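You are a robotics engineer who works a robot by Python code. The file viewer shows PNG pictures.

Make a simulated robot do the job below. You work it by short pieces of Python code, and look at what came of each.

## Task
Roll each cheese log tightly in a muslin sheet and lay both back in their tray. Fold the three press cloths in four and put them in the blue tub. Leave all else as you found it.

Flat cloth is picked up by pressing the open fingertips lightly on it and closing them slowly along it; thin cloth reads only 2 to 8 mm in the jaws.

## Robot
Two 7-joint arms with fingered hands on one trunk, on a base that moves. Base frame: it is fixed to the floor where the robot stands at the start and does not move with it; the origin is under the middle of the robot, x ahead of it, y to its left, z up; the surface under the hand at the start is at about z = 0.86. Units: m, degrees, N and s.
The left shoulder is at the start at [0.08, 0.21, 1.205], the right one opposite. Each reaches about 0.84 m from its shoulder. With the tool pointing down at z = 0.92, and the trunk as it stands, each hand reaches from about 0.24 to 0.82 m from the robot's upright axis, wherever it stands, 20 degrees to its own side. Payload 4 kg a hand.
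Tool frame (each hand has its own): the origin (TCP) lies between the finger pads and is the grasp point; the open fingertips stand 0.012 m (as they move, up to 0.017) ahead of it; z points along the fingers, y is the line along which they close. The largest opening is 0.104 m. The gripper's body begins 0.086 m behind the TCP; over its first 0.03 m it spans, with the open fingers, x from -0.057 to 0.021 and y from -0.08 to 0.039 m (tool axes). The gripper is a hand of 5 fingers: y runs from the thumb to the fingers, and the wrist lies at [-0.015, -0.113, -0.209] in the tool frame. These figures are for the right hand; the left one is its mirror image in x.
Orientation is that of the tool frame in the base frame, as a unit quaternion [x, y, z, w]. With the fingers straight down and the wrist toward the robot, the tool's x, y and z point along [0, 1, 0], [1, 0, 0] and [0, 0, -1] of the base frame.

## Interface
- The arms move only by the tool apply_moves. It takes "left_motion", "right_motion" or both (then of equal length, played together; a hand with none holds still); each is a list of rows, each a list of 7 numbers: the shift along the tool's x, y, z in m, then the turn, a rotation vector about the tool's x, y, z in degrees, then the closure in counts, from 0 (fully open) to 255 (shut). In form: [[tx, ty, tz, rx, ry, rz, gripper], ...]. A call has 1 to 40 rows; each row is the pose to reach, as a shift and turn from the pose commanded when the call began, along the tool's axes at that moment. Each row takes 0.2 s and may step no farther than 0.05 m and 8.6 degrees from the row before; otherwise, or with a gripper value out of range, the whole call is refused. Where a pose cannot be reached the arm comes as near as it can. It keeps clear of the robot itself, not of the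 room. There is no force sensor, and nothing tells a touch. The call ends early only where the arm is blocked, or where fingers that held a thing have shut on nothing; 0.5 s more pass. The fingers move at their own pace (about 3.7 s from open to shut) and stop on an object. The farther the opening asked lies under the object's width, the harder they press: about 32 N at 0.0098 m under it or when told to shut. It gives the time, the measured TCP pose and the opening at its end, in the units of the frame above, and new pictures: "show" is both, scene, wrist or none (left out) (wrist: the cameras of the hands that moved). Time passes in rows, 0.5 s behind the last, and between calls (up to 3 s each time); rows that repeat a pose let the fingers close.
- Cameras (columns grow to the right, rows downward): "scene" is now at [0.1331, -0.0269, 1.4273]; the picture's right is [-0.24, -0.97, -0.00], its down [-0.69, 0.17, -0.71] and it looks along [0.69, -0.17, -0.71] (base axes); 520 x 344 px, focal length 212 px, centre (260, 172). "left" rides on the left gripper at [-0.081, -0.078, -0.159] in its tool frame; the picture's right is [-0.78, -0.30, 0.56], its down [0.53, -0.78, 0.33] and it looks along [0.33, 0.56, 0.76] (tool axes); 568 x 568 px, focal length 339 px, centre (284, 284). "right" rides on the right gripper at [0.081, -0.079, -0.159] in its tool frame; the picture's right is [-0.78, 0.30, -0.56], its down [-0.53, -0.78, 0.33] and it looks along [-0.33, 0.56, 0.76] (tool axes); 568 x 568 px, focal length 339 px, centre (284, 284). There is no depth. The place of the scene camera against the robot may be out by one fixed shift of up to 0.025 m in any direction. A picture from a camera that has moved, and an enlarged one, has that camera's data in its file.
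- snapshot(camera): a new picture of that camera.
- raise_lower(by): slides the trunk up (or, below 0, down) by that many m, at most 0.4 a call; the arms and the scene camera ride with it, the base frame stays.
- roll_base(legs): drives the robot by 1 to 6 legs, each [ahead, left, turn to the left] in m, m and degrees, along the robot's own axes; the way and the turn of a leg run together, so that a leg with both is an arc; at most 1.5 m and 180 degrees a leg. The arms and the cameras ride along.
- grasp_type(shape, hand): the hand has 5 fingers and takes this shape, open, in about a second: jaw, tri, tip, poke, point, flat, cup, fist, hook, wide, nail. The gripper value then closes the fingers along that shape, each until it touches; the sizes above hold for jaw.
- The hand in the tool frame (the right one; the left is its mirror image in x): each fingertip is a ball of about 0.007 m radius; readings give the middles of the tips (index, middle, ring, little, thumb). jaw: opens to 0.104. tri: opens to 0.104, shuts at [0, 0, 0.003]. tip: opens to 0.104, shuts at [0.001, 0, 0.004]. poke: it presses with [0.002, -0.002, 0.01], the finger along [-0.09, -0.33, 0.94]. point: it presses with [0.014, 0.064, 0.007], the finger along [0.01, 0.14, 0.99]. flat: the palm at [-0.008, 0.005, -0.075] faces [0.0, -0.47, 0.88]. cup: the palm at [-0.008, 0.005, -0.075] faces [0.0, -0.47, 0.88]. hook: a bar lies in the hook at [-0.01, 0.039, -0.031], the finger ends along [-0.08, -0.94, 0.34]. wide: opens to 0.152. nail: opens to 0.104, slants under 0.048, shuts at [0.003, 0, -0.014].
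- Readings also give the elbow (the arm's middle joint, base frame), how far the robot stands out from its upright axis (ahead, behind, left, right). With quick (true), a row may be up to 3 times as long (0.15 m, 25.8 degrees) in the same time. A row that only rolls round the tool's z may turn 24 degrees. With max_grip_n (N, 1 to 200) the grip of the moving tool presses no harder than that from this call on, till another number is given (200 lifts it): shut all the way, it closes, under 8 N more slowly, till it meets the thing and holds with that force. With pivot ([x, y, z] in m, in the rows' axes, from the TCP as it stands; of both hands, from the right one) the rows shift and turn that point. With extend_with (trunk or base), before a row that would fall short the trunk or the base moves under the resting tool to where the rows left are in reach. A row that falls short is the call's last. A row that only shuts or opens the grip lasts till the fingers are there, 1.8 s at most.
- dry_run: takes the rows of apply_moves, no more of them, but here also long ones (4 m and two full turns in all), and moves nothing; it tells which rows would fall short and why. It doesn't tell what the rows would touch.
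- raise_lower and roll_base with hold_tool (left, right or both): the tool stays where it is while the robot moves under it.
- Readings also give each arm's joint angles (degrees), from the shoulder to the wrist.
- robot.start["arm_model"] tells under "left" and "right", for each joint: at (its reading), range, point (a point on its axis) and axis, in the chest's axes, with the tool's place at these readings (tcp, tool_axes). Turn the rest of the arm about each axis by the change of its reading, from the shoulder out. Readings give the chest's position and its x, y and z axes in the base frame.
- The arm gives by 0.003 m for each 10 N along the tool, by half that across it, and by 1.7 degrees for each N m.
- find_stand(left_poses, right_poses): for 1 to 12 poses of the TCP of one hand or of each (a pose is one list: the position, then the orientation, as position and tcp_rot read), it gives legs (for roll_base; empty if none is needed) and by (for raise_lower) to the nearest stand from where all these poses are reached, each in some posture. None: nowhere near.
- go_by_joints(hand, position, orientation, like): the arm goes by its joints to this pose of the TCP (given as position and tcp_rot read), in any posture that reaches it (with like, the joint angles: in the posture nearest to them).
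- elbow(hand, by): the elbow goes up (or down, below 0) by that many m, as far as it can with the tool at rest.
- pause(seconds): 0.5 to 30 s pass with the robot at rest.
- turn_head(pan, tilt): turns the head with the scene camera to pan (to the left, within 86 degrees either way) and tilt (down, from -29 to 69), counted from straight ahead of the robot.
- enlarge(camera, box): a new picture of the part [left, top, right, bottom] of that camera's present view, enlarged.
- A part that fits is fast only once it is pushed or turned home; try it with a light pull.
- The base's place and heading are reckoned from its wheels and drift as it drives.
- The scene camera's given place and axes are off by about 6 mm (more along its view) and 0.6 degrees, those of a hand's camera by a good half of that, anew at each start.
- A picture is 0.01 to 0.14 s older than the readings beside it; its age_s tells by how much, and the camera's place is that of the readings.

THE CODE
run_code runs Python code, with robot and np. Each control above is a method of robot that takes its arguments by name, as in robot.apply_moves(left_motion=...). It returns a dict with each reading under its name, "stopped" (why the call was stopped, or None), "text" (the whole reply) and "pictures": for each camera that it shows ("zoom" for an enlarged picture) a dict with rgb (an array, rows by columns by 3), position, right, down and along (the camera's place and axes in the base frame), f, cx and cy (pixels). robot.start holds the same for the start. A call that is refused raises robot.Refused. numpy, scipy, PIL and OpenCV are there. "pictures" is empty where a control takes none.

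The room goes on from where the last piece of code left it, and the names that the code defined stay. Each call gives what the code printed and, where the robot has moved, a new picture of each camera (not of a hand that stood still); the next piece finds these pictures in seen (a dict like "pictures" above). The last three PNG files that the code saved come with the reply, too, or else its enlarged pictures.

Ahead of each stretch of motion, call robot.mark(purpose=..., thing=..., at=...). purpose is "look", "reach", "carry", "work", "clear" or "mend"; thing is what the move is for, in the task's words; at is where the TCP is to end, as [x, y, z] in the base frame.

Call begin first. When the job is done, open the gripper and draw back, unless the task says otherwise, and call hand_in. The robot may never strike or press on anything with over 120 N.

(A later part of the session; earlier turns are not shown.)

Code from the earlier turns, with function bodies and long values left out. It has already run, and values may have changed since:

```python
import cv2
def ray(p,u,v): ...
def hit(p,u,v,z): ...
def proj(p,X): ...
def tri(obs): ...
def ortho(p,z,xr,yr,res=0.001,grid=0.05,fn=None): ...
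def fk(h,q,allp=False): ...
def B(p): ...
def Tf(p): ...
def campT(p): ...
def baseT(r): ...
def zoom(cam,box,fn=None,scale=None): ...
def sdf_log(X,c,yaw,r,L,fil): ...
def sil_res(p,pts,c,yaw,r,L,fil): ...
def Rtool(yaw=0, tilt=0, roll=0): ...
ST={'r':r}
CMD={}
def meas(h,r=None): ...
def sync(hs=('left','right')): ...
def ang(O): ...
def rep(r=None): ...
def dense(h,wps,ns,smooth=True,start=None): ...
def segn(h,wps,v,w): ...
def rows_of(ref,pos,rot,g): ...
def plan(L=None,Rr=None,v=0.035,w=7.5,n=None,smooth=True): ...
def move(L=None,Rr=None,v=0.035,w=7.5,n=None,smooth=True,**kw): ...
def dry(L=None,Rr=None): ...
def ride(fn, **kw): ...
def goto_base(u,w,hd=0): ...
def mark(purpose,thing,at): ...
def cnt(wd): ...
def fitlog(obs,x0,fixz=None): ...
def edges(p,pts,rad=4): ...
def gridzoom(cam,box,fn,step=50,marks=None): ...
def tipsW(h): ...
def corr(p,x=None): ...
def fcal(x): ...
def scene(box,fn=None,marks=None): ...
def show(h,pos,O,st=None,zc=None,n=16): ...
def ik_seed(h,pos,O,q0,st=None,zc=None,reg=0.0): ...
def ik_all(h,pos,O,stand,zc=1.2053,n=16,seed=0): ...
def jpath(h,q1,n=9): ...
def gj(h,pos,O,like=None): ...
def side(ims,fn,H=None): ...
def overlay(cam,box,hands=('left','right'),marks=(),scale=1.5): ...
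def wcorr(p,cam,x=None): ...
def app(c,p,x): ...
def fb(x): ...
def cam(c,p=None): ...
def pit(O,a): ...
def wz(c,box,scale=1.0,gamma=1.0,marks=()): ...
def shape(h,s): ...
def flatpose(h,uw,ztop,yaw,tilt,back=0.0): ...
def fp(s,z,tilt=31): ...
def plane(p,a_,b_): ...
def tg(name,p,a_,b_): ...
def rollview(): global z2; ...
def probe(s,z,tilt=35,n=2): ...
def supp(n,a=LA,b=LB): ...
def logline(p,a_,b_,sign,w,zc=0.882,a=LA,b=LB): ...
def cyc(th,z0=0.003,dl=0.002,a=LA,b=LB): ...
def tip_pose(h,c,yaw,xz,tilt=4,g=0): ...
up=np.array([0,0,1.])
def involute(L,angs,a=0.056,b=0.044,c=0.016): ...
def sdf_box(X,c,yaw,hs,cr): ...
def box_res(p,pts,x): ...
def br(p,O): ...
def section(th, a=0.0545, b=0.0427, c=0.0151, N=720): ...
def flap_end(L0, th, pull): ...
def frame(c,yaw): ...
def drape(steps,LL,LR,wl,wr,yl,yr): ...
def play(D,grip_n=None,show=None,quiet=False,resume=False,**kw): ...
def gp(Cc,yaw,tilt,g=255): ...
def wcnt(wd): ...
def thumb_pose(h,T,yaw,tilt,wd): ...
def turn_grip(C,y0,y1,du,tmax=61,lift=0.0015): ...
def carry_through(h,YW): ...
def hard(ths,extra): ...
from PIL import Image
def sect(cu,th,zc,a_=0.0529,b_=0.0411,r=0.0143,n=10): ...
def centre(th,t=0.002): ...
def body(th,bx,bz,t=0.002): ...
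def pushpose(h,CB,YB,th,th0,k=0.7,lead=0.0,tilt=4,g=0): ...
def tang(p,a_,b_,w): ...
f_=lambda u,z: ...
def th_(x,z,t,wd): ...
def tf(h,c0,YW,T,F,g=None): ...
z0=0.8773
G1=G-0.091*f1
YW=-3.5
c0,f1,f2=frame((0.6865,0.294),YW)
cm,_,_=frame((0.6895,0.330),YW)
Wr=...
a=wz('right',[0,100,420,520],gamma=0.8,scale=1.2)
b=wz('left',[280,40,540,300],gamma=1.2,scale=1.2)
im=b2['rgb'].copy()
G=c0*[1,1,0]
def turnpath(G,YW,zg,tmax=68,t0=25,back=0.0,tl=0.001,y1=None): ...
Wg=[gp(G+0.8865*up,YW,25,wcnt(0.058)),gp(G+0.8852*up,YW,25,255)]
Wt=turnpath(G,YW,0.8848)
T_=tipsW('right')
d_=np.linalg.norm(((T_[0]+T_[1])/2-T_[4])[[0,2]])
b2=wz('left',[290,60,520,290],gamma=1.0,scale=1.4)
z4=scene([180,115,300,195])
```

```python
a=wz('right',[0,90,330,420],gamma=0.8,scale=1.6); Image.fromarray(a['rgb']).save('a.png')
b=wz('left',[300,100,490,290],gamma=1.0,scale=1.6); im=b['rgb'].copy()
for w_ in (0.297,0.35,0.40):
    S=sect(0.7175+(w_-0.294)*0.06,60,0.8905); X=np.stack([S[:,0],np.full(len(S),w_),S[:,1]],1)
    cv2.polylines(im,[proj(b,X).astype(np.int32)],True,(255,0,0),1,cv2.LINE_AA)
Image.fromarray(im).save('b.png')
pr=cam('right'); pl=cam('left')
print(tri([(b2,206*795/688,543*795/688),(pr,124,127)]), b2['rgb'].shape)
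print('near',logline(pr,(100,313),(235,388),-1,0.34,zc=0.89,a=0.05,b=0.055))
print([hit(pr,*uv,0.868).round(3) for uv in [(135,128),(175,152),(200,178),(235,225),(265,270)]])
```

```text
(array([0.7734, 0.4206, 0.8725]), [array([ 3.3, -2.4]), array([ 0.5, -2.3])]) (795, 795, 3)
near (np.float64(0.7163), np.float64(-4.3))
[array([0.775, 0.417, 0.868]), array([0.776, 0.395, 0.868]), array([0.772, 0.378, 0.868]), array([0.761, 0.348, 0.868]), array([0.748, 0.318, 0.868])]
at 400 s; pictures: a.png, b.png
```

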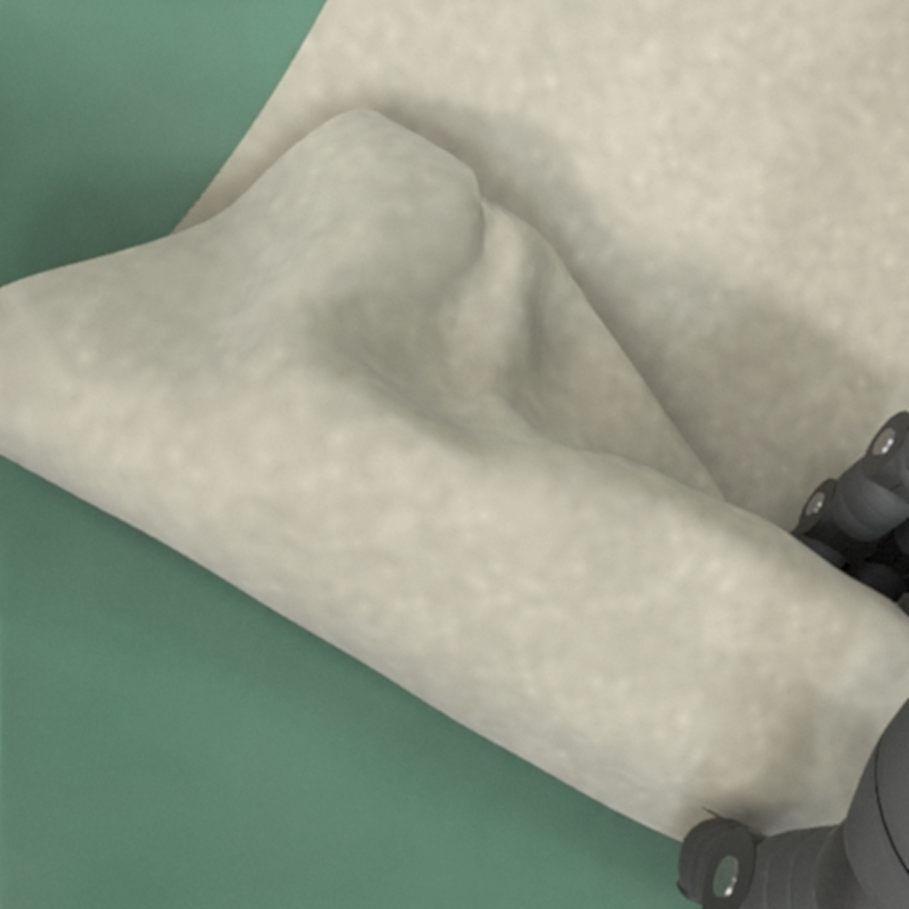

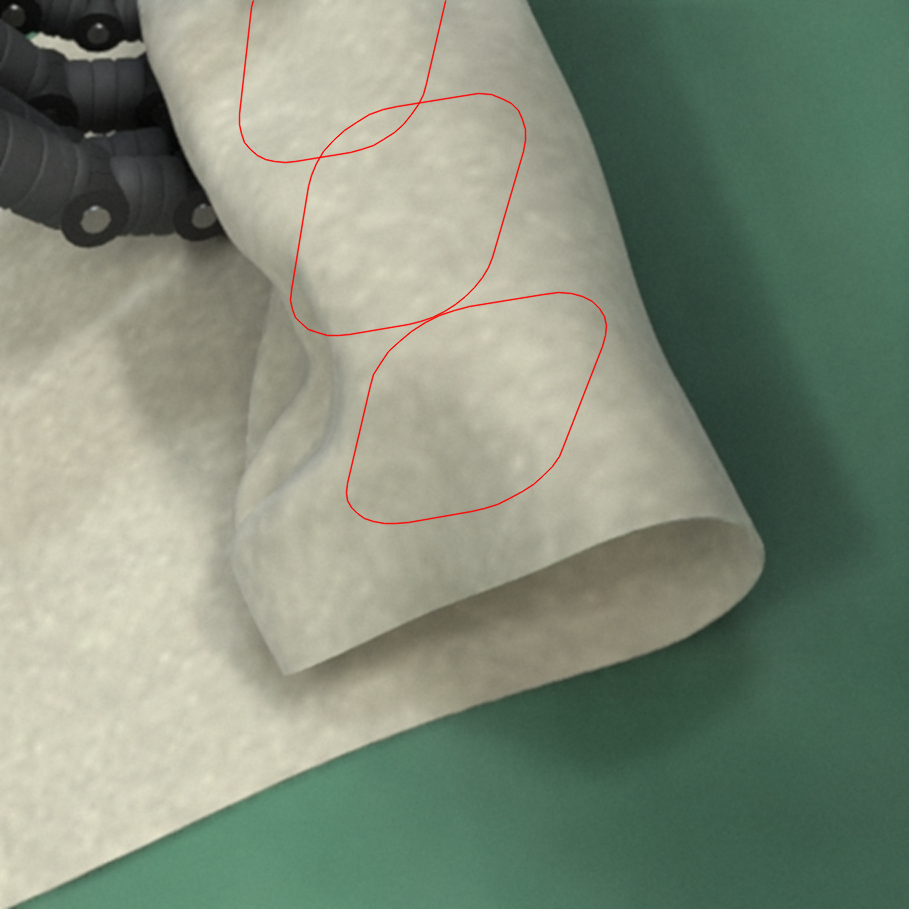

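```python
YB=-3.5; CB=np.array([0.7205,0.353]); P0=pushpose('left',CB,YB,60,60,k=0.85,lead=0.0)
Wl=[((0.68,0.490,0.965),Rtool(-48,3),60),((0.590,0.385,0.915),Rtool(YB-3,4),0),(P0[0]+[-0.020,0,0.002],P0[1],0),P0]
dry(L=Wl)
mark('reach','cheese log roll 2',P0[0])
move(L=Wl,n=[5,6,2,3])
print(np.round(tipsW('left'),4))
```

```text
left hand would fall short: row 2, 3 (row 2: the arm would meet the robot's body; short by 0.047 m and 13.0 degrees; another posture of the arm reaches the last pose; with extend_with the robot looks for a place from which the rows are in reach)
left fingertips at the last pose, as now bent (base frame): [[0.71, -0.236, 0.882], [0.723, -0.225, 0.882], [0.736, -0.213, 0.886], [0.747, -0.205, 0.898], [0.666, -0.176, 0.877]]
SHORT:  ["left hand out of reach, approached as far as the arm can: row 9 (row 9: the arm would meet the robot's body; short by 0.015 m and 4.0 degrees)"]
t=403.1 stopped: None base [0.3012 0.2609 1.    ] chest z 1.206
  left [0.6162 0.4329 0.9391] ytr [-24.5   3.5   0.3] err mm [-12.6  85.4  54.3] w 0.0969 elbow [0.34 0.74 1.09] q [  92   65 -111  144   38  -64   32]
  right [0.7197 0.2915 0.8971] ytr [ -3.3 -42.9   0. ] err mm [-0.4 -0.5  0.7] w 0.0398 elbow [ 0.66 -0.    1.09] q [  8  68 -77  73  71 -98  67]
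Traceback (most recent call last):
  File "code160", line 5, in <module>
    move(L=Wl,n=[5,6,2,3])
    ~~~~^^^^^^^^^^^^^^^^^^
  File "code10", line 65, in move
    return play(plan(L,Rr,v,w,n,smooth),**kw)
  File "code90", line 22, in play
    print('SHORT:',head,[l for l in r['text'].split('\n') if 'short' in l or 'row' in l]); rep(); sync(list(D)); raise RuntimeError('short')
                                                                                                                 ^^^^^^^^^^^^^^^^^^^^^^^^^^^
RuntimeError: short
at 403 s; pictures: scene, right, left
```

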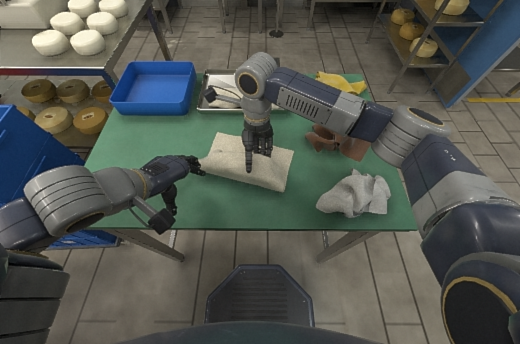

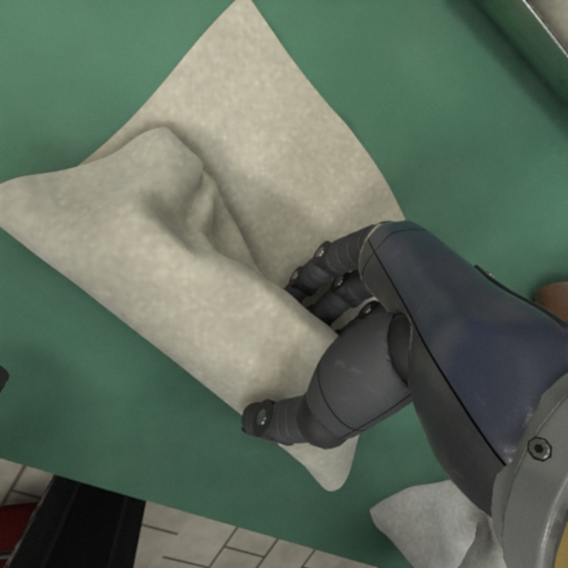

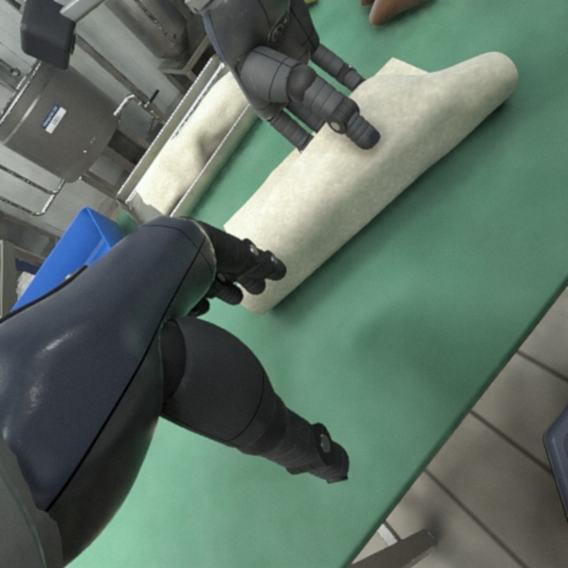

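```python
_dry=dry
def dry(L=None,Rr=None,strict=True):
    r=_dry(L,Rr) if False else None
    a={}
    for h,wps in (('left',L),('right',Rr)):
        if wps:
            pos,rot,g=dense(h,wps,[1]*len(wps),False); a[h+'_motion']=rows_of(CMD[h],pos,rot,g)
    r=robot.dry_run(**a); t=[l for l in r['text'].split('\n') if 'fingertips at the last' not in l]; print(' | '.join(t))
    if strict and 'every row is in reach' not in r['text']: raise RuntimeError('dry run short')
    return r
print(np.round(tipsW('right'),4), ST['r']['right_width'])
z4=scene([180,115,320,208],'c.png')
a=wz('right',[0,100,420,520],gamma=0.8,scale=1.4); Image.fromarray(a['rgb']).save('a.png')
b=wz('left',[190,20,530,360],gamma=1.1,scale=1.4); Image.fromarray(b['rgb']).save('b.png')
```

```text
[[0.7413 0.2965 0.8727]
 [0.7222 0.2805 0.885 ]
 [0.7178 0.2642 0.8977]
 [0.727  0.2478 0.9043]
 [0.6873 0.2934 0.9241]] 0.0398
at 404 s; pictures: c.png, a.png, b.png
```

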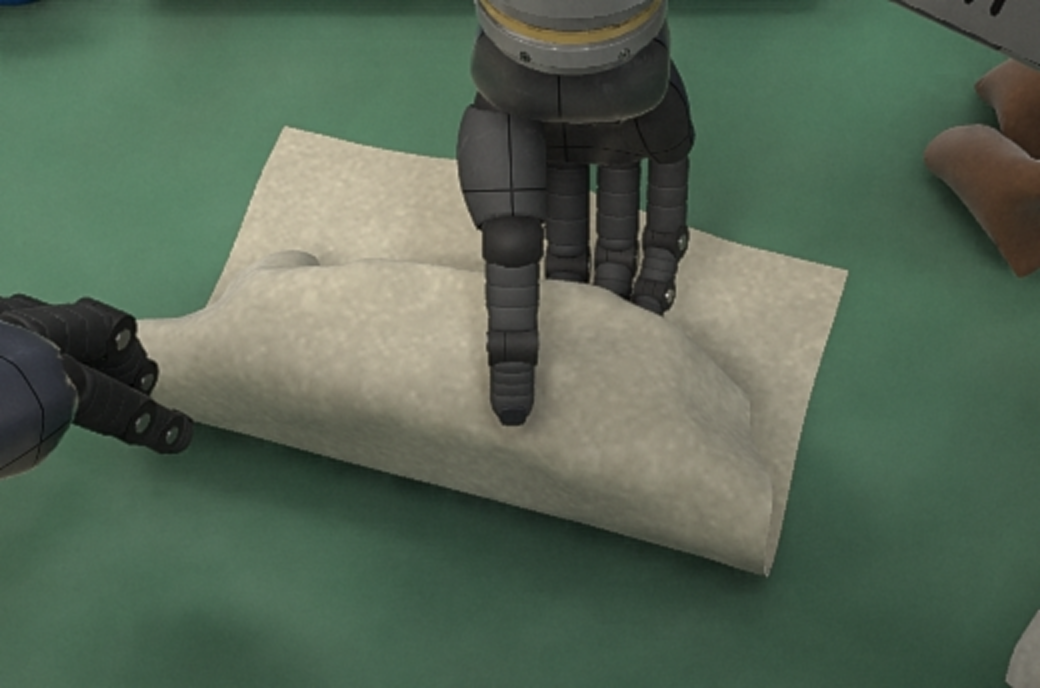

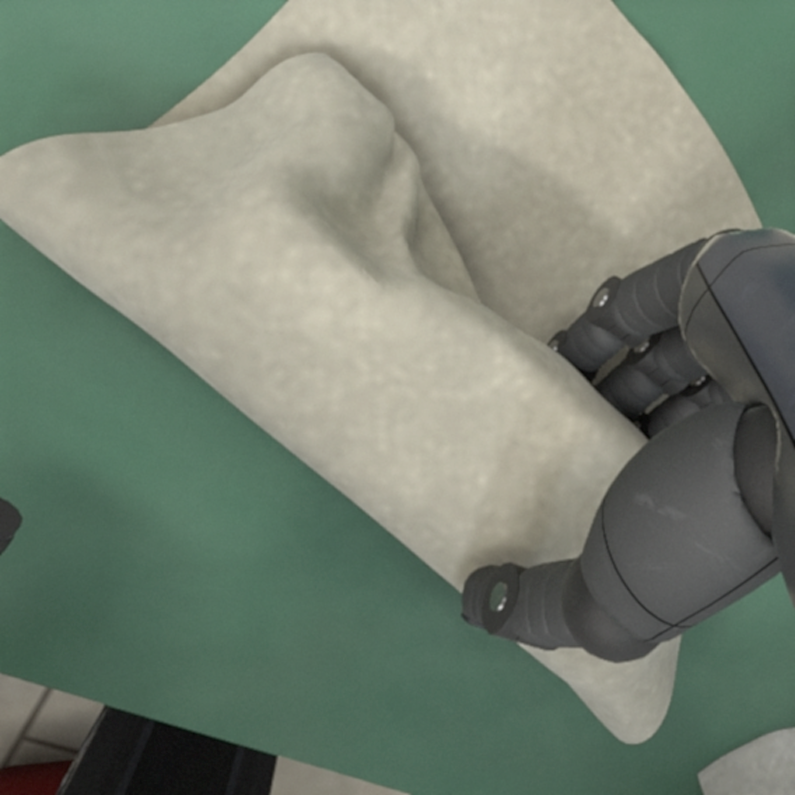

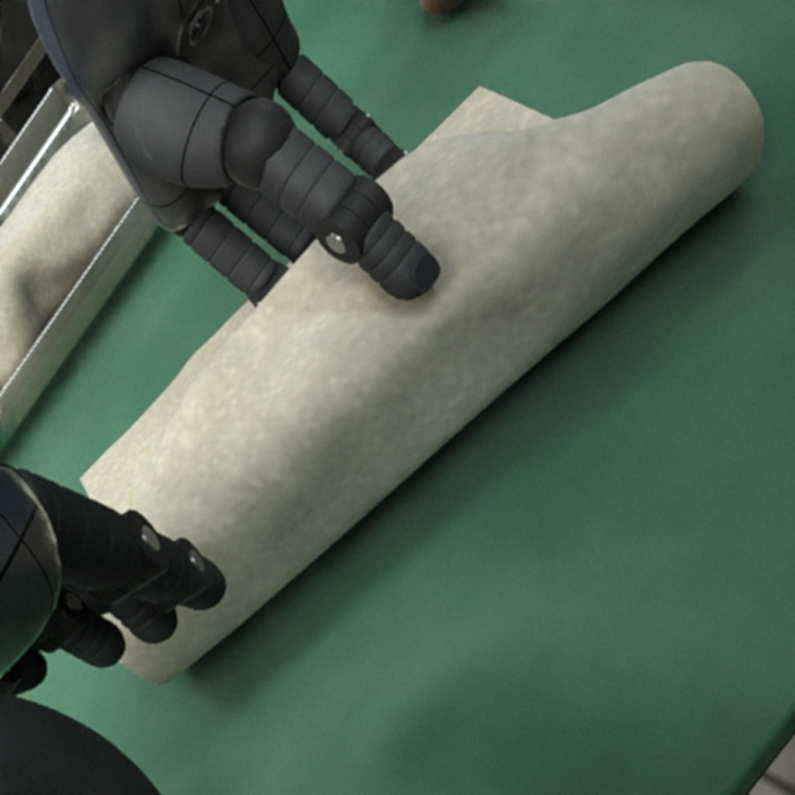

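```python
def section_plot(obs,w0,u0,fn='o1.png',logs=(),pts=()):
    im=np.full((500,800,3),255,np.uint8); f_=lambda u,z:(int((u-u0+0.08)*5000),int((0.945-z)*5000))
    for nm,p,a_,b_ in obs:
        n,c=plane(p,a_,b_); 
        if abs(n[0])>0.3: P=[((c-n[1]*w0-n[2]*z)/n[0],z) for z in (0.85,0.94)]
        else: P=[(u,(c-n[1]*w0-n[0]*u)/n[2]) for u in (u0-0.08,u0+0.08)]
        cv2.line(im,f_(*P[0]),f_(*P[1]),(0,0,0),1); q=np.array(P[0])*0.15+np.array(P[1])*0.85; cv2.putText(im,nm,f_(*q),0,0.5,(0,0,0))
        print(nm,'yaw',round(np.degrees(np.arctan(n[1]/n[0])),1))
    cv2.line(im,f_(u0-0.08,0.861),f_(u0+0.08,0.861),(0,128,0),1)
    for (th,cu),col in zip(logs,[(255,0,0),(0,0,255),(255,0,255)]):
        S=sect(cu,th,0.861+centre(th,0.0015)[1]); cv2.polylines(im,[np.array([f_(*q) for q in S])],True,col,1)
    for q in pts: cv2.circle(im,f_(q[0],q[-1]),35,(0,0,0))
    Image.fromarray(im).save(fn)
obs=[('Sfar',z4,(400,260),(480,270)),('Snear',z4,(330,455),(520,502)),('Ltop',b,(250,305),(330,230)),('Lbot',b,(350,525),(520,378)),('Rnear',a,(250,420),(450,580)),('Rfar',a,(500,310),(640,430))]
T_=tipsW('right'); section_plot(obs,0.32,0.725,logs=[(60,0.722),(90,0.728),(30,0.716)],pts=[T_[0]+[0.005,0,0],T_[4]+[0.006,0,0]])
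ortho(z4,0.89,(0.62,0.86),(0.16,0.50),res=0.0004,grid=0.02,fn='c.png')
ortho(a,0.89,(0.62,0.86),(0.16,0.50),res=0.0004,grid=0.02,fn='a.png')
```

```text
Sfar yaw -7.7
Snear yaw -14.5
Ltop yaw -18.9
Lbot yaw -16.0
Rnear yaw -14.0
Rfar yaw -8.4
at 404 s; pictures: o1.png, c.png, a.png
```

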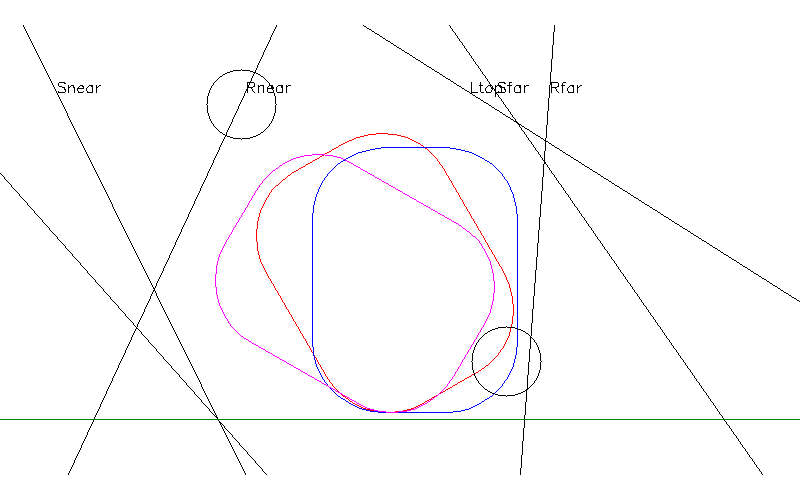

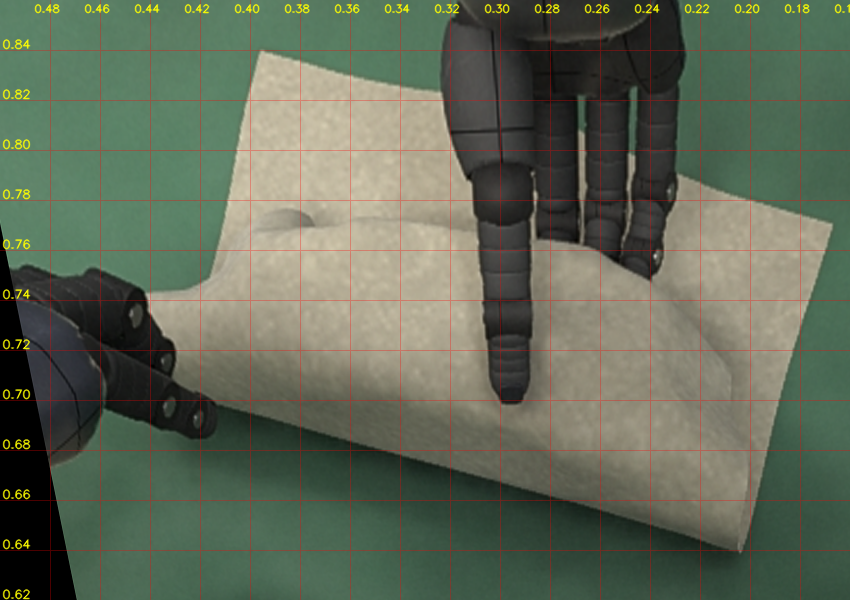

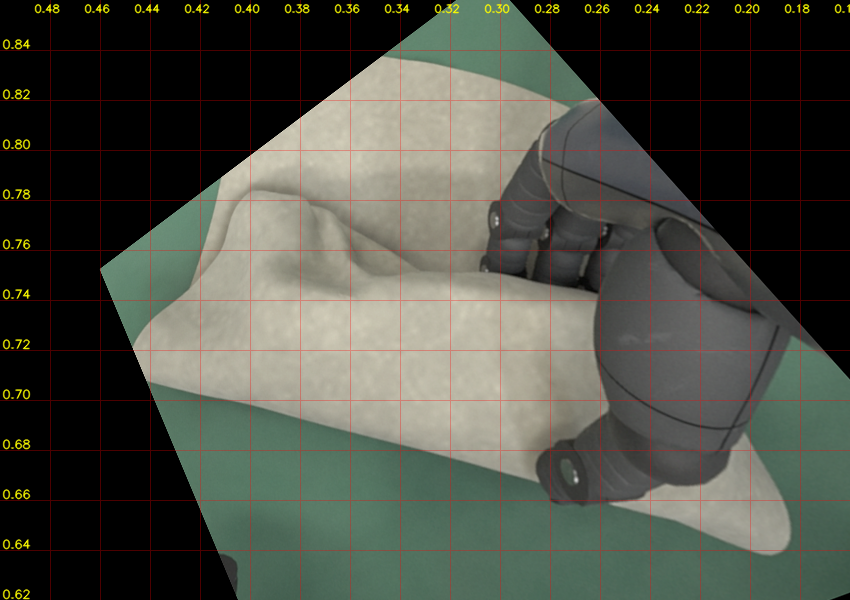

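```python
YW=-13.5; c0,f1,f2=frame((0.7078,0.331),YW)
def th_(x,z,t,wd,dw=0,yw=None): return thumb_pose('right',c0*[1,1,0]+x*f1+dw*f2+z*up,YW if yw is None else yw,t,wd)
p,O=CMD['right']
Wr=[(p+[0.001,0,0.007],O,wcnt(0.070)),th_(-0.020,0.932,-30,0.082,-0.030,-7),th_(-0.038,0.917,-14,0.092,-0.008,-11),th_(-0.039,0.897,0,0.100)]
dry(Rr=Wr+[th_(0.035,0.917,2,0.1)])
mark('reach','cheese log roll 2',Wr[-1][0])
move(Rr=Wr,n=[5,3,3,3],resume=True)
print(np.round(tipsW('right'),4))
a=wz('right',[0,100,420,520],gamma=0.8,scale=1.2); b=wz('left',[190,20,530,360],gamma=1.1,scale=1.2); side([a['rgb'],b['rgb']],'o1.png',H=682)
```

```text
every row is in reach
t=407.3 stopped: None base [0.3012 0.2609 0.9   ] chest z 1.206
  left [0.616  0.4339 0.9395] ytr [-24.6   3.5   0.3] err mm [-0.2  0.9  0.4] w 0.0969 elbow [0.34 0.74 1.09] q [  92   65 -111  144   38  -64   32]
  right [0.7243 0.3266 0.9004] ytr [-13.3   0.1  -0. ] err mm [-1.  -0.2  0.4] w 0.0991 elbow [0.67 0.04 1.11] q [  -1   72  -94   95   37 -101  108]
[[0.7762 0.3203 0.8956]
 [0.7771 0.3029 0.896 ]
 [0.7744 0.2862 0.9005]
 [0.7689 0.2724 0.9181]
 [0.6686 0.34   0.8985]]
at 407 s; pictures: scene, right, o1.png
```

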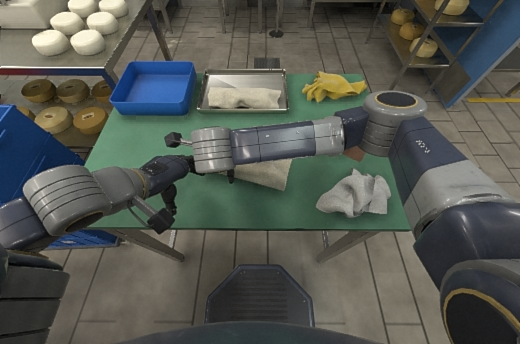

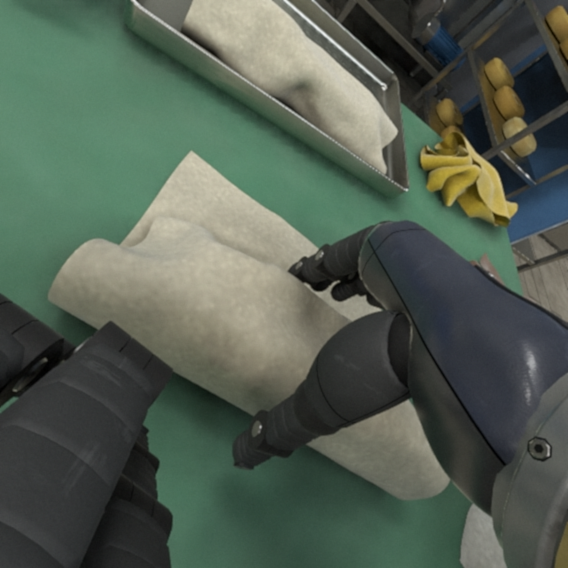

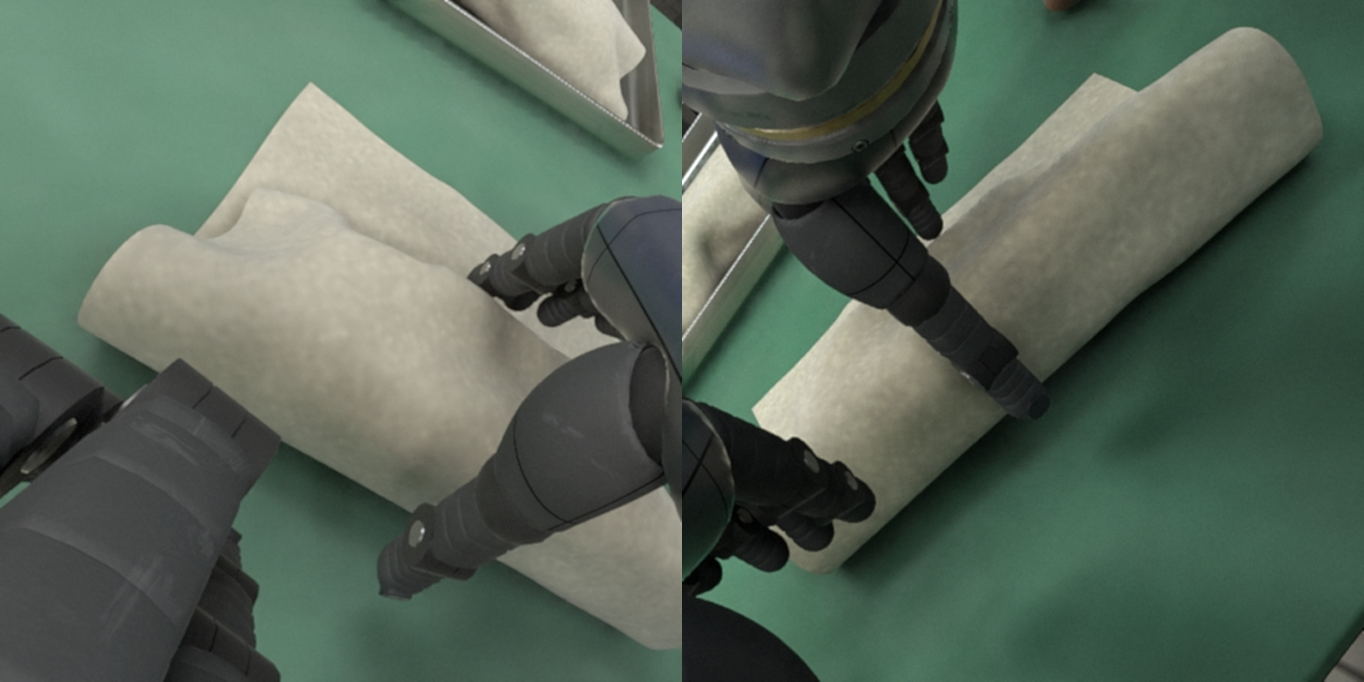

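```python
z4=scene([180,115,320,208],'c.png')
obs=[('Ltop',b,(262,222),(330,172)),('Ltop2',b,(125,340),(165,300)),('Lbot',b,(370,372),(440,308)),('Rnear',a,(290,445),(420,512)),('Rfar',a,(470,277),(555,347))]
T_=tipsW('right'); section_plot(obs,0.32,0.725,logs=[(90,0.708),(0,0.71),(180,0.74)],pts=[T_[4]+[-0.005,0,0]])
```

```text
Ltop yaw -31.2
Ltop2 yaw -15.8
Lbot yaw -14.1
Rnear yaw -13.4
Rfar yaw -17.9
at 407 s; pictures: c.png, o1.png
```

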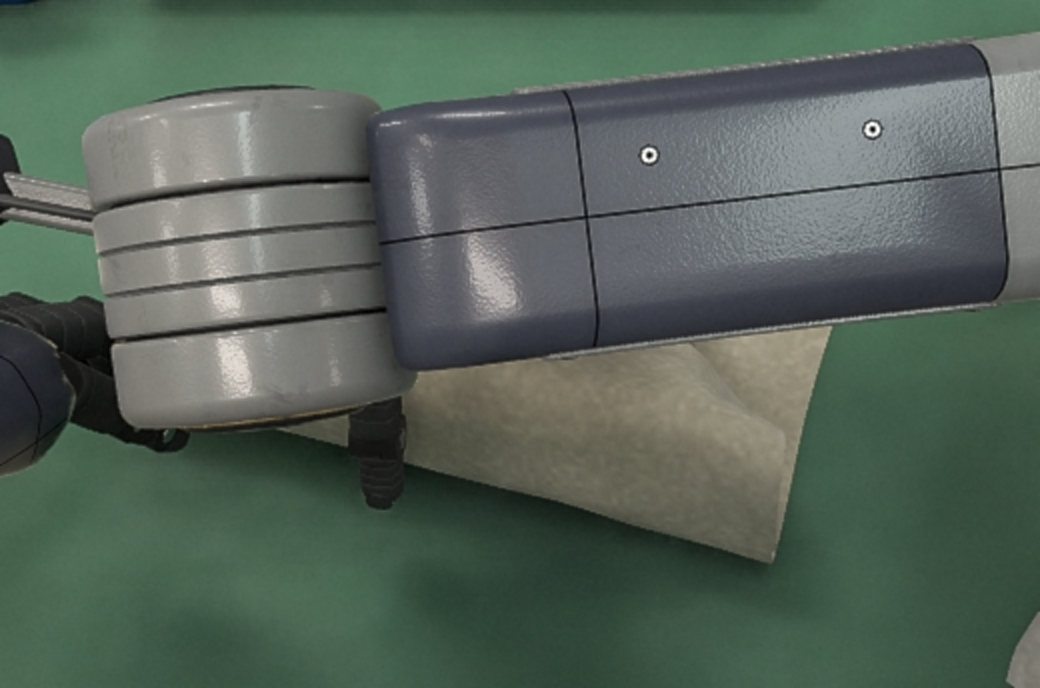

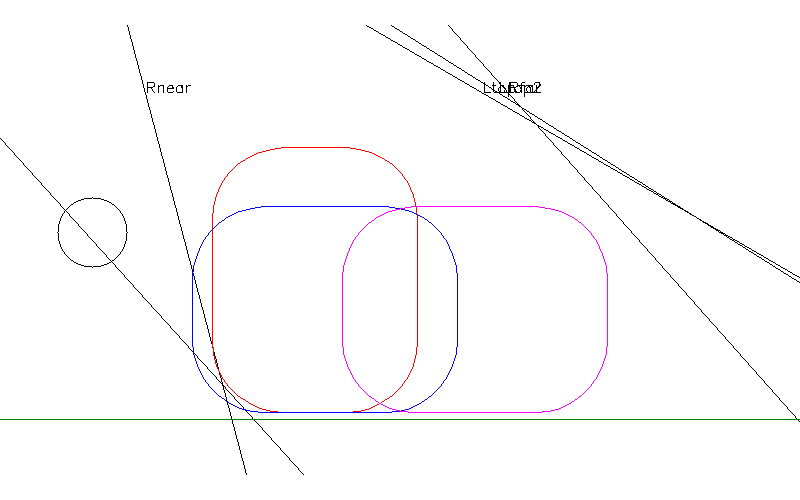

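```python
c0,f1,f2=frame((0.714,0.330),YW)
Wr=[th_(-0.030,0.899,1,0.092),th_(-0.015,0.9035,1,0.088),th_(0.0,0.907,1,0.088),th_(0.018,0.911,1,0.088),th_(0.034,0.9155,1,0.088)]
pl_,Ol_=CMD['left']; tl=np.array([0.665,0.53,0.955])
Wl=[(pl_+(tl-pl_)*k,Rtool(-24.5-10*k,3.5),0) for k in (0.25,0.5,0.75,0.9,1.0)]
dry(L=Wl,Rr=Wr)
mark('work','roll cheese log 2 in its muslin',Wr[-1][0])
move(L=Wl,Rr=Wr,n=[2,3,2,2,2],resume=True)
print(np.round(tipsW('right'),4))
a=wz('right',[0,100,420,520],gamma=0.8,scale=1.2); b=wz('left',[190,0,530,340],gamma=1.1,scale=1.2); side([a['rgb'],b['rgb']],'o1.png',H=682)
```

```text
every row is in reach
t=410.0 stopped: None base [0.3012 0.2609 0.9   ] chest z 1.206
  left [0.6645 0.5307 0.9551] ytr [-34.3   3.5  -0.2] err mm [-0.5  0.7  0.1] w 0.1030 elbow [0.3  0.76 1.16] q [ 99  81 -98 125  86 -48 -12]
  right [0.7959 0.3092 0.9196] ytr [-13.3   0.9  -0.2] err mm [-0.7 -1.   0.2] w 0.0874 elbow [0.67 0.02 1.13] q [  3  76 -91  87  38 -94  98]
[[0.847  0.303  0.9167]
 [0.8422 0.2865 0.9162]
 [0.839  0.2712 0.9206]
 [0.8352 0.2557 0.9364]
 [0.7449 0.3212 0.9165]]
at 410 s; pictures: scene, right, left, o1.png
```

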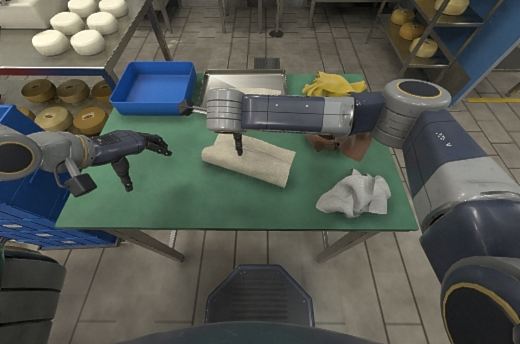

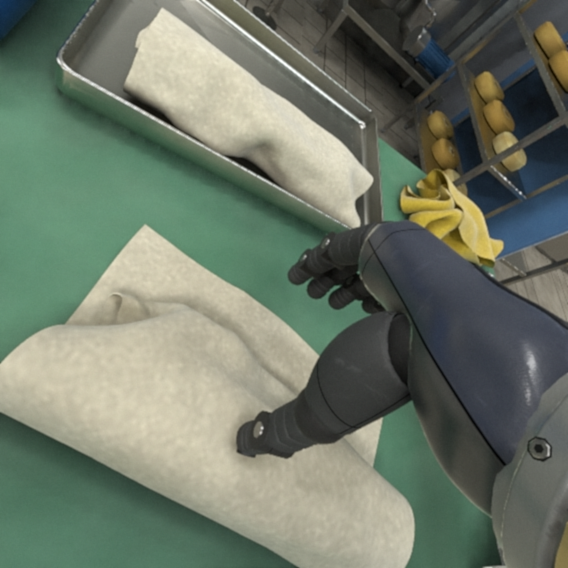

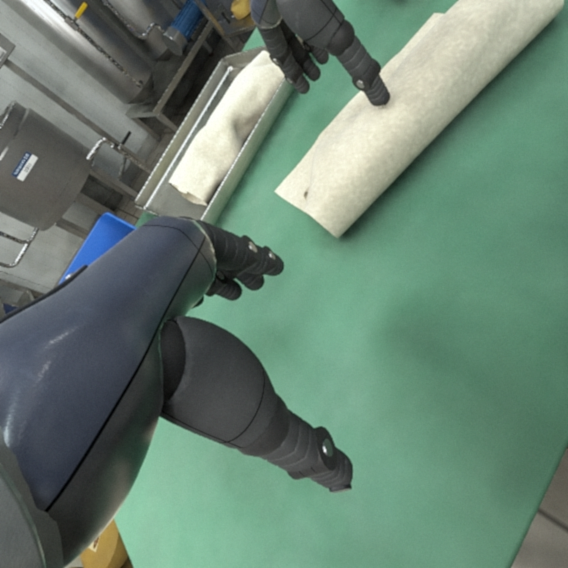

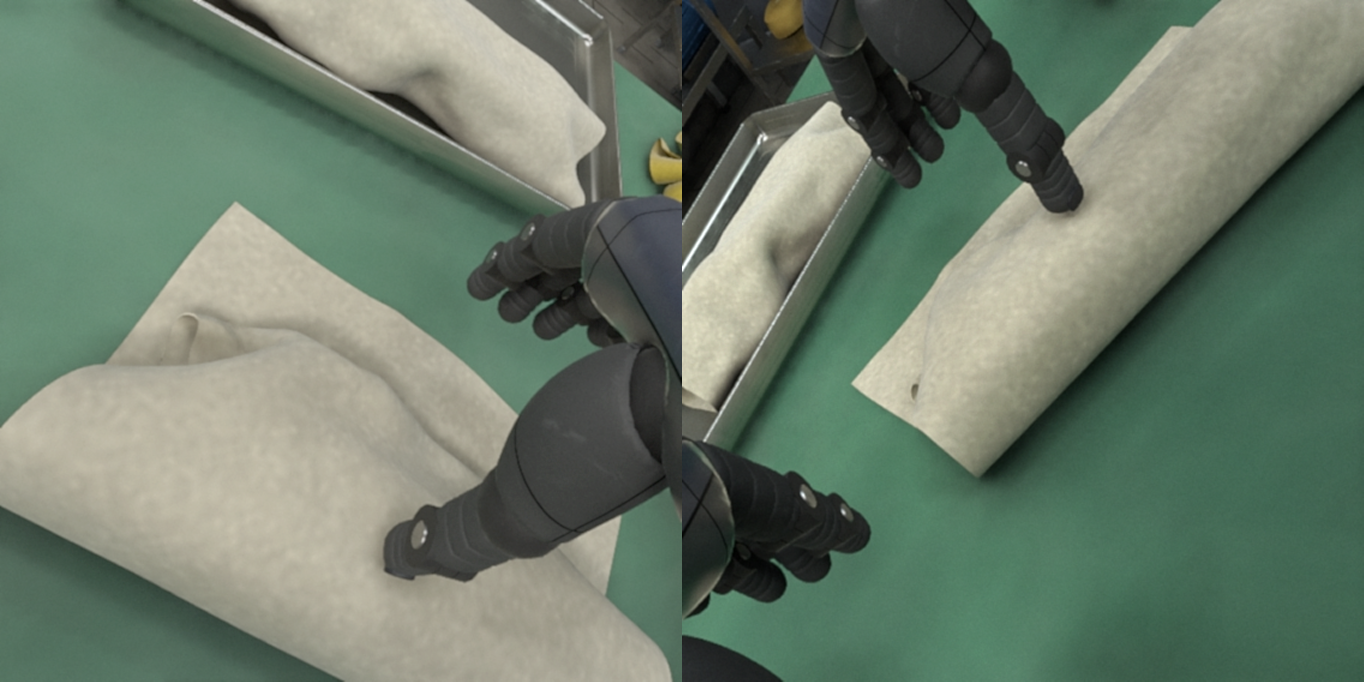

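```python
z4=scene([180,115,320,208],'c.png')
a2=wz('right',[30,220,380,480],gamma=0.9,scale=1.8); Image.fromarray(a2['rgb']).save('a.png')
ortho(a,0.865,(0.68,0.90),(0.18,0.50),res=0.0004,grid=0.02,fn='b.png')
obs=[('Lbot',b,(400,372),(520,245)),('Rnear',a,(130,575),(330,675)),('Snear',z4,(340,405),(560,470)),('Ltop',b,(265,265),(335,188))]
print([ (o[0],np.round([(plane(o[1],o[2],o[3])[1]-plane(o[1],o[2],o[3])[0][1]*0.32-plane(o[1],o[2],o[3])[0][2]*z)/plane(o[1],o[2],o[3])[0][0] for z in (0.87,0.89)],3)) for o in obs])
```

```text
[('Lbot', array([0.706, 0.687])), ('Rnear', array([0.708, 0.708])), ('Snear', array([0.704, 0.694])), ('Ltop', array([0.839, 0.809]))]
at 410 s; pictures: c.png, a.png, b.png
```

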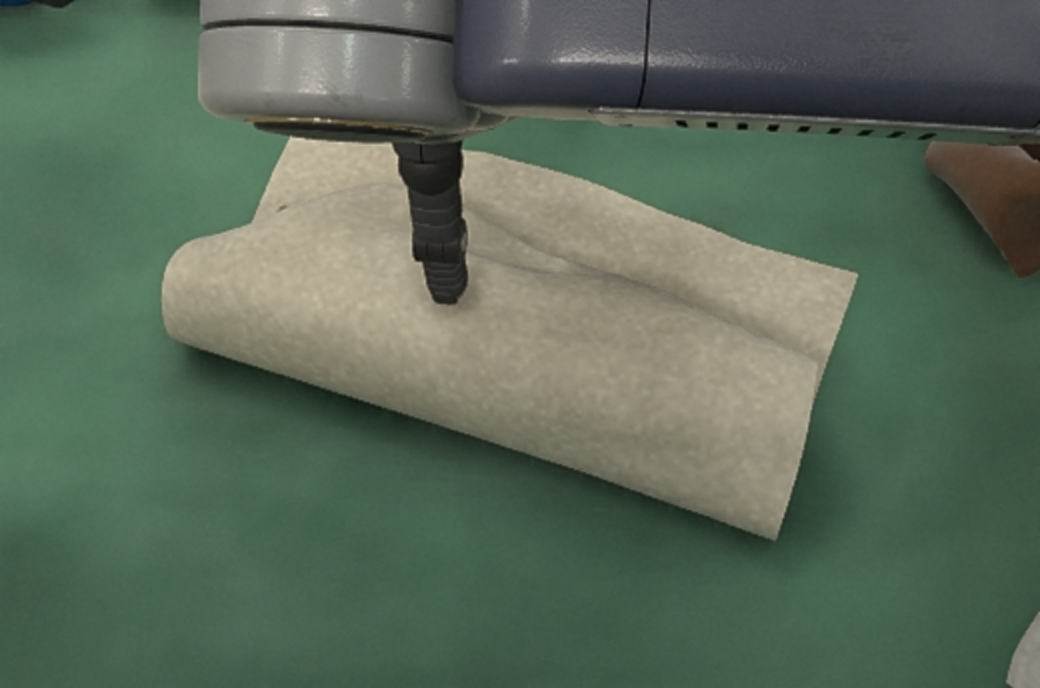

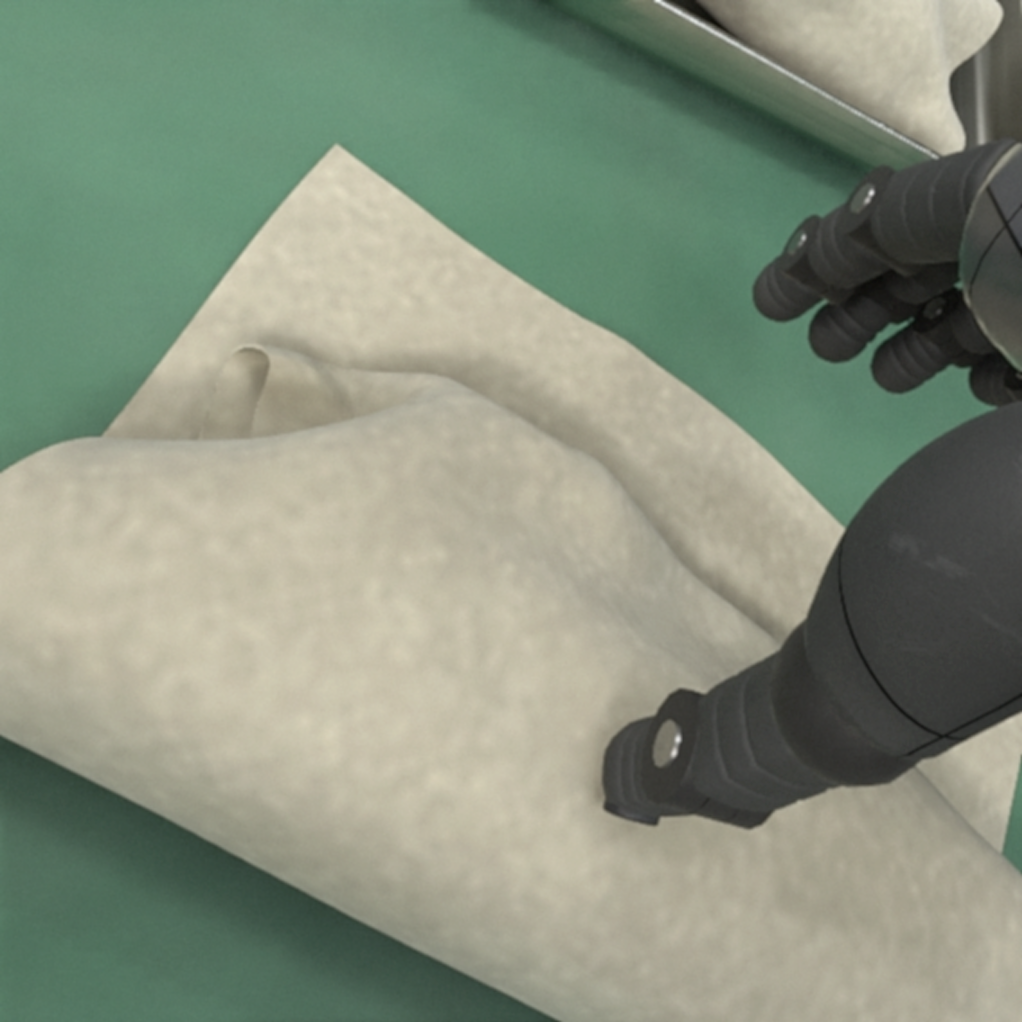

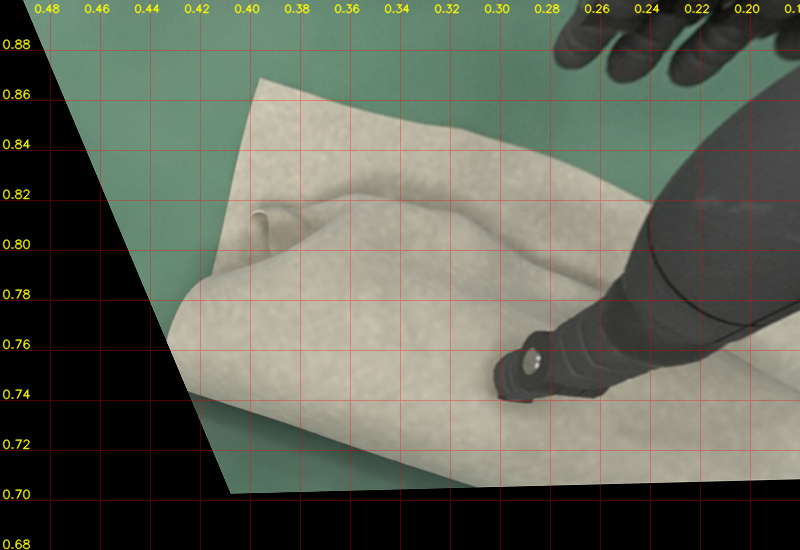

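```python
Wl=[((0.76,0.58,0.95),Rtool(-60,12),0),((0.835,0.575,0.935),Rtool(-82,25),110)]
dry(L=Wl)
mark('look','the open end of cheese log roll 2',Wl[-1][0])
move(L=Wl,n=[4,4])
b=wz('left',[230,130,480,380],gamma=0.9,scale=1.8); Image.fromarray(b['rgb']).save('b.png')
```

```text
every row is in reach
t=412.0 stopped: None base [0.3012 0.2609 1.    ] chest z 1.206
  left [0.8351 0.5757 0.9347] ytr [-82.1  24.9  -0.2] err mm [ 0.1  0.7 -0.3] w 0.0636 elbow [0.53 0.71 1.1 ] q [ 53  70 -76  41 128 -93 -98]
  right [0.7963 0.3096 0.9193] ytr [-13.3   0.9  -0.2] err mm [-0.3 -0.5 -0.1] w 0.0874 elbow [0.67 0.02 1.13] q [  3  76 -91  87  38 -94  98]
at 412 s; pictures: scene, left, b.png
```

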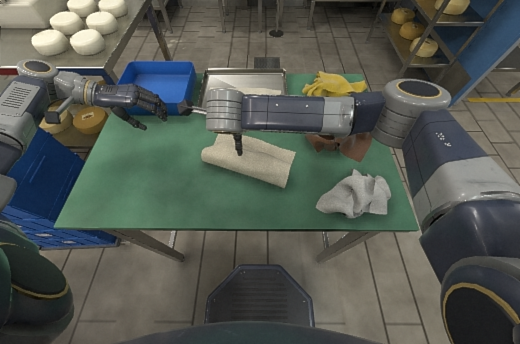

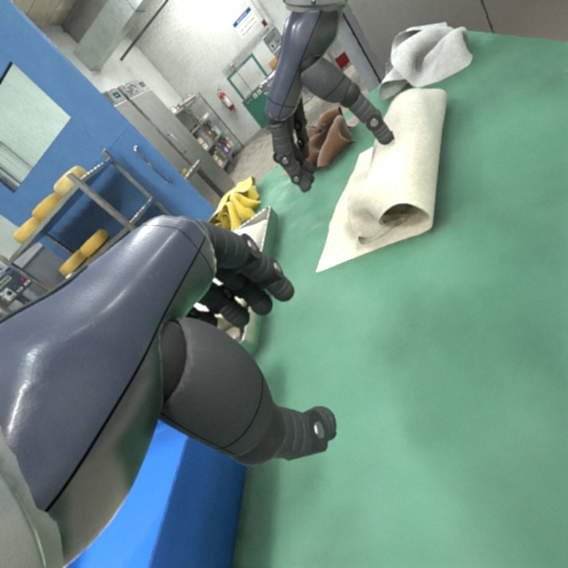

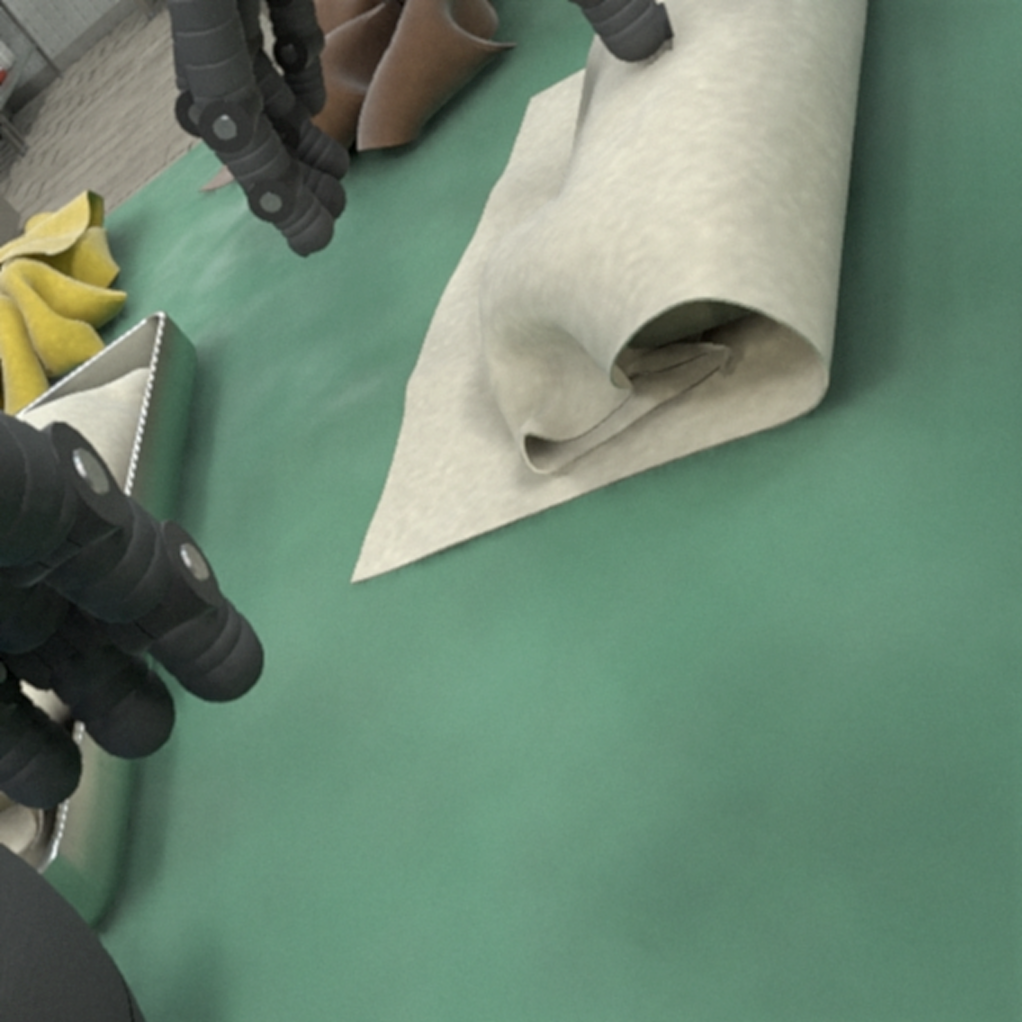

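```python
b=wz('left',[350,175,445,270],gamma=0.6,scale=1.8); im=b['rgb'].copy()
Image.fromarray(im).save('a.png')
YW=-16
for cu,col in ((0.745,(255,0,0)),(0.760,(0,0,255))):
    c0,f1,f2=frame((cu,0.322),YW)
    for dw,sc in ((0.070,0),(0.080,0.004)):
        S=sect(0,0,0.8835-0.861,0.0529-2*sc,0.0411-2*sc,0.0143-sc); X=c0+S[:,:1]*f1+dw*f2+S[:,1:]*up
        cv2.polylines(im,[proj(b,X).astype(np.int32)],True,col,1,cv2.LINE_AA)
Image.fromarray(im).save('b.png')
```

```text
at 412 s; pictures: a.png, b.png
```

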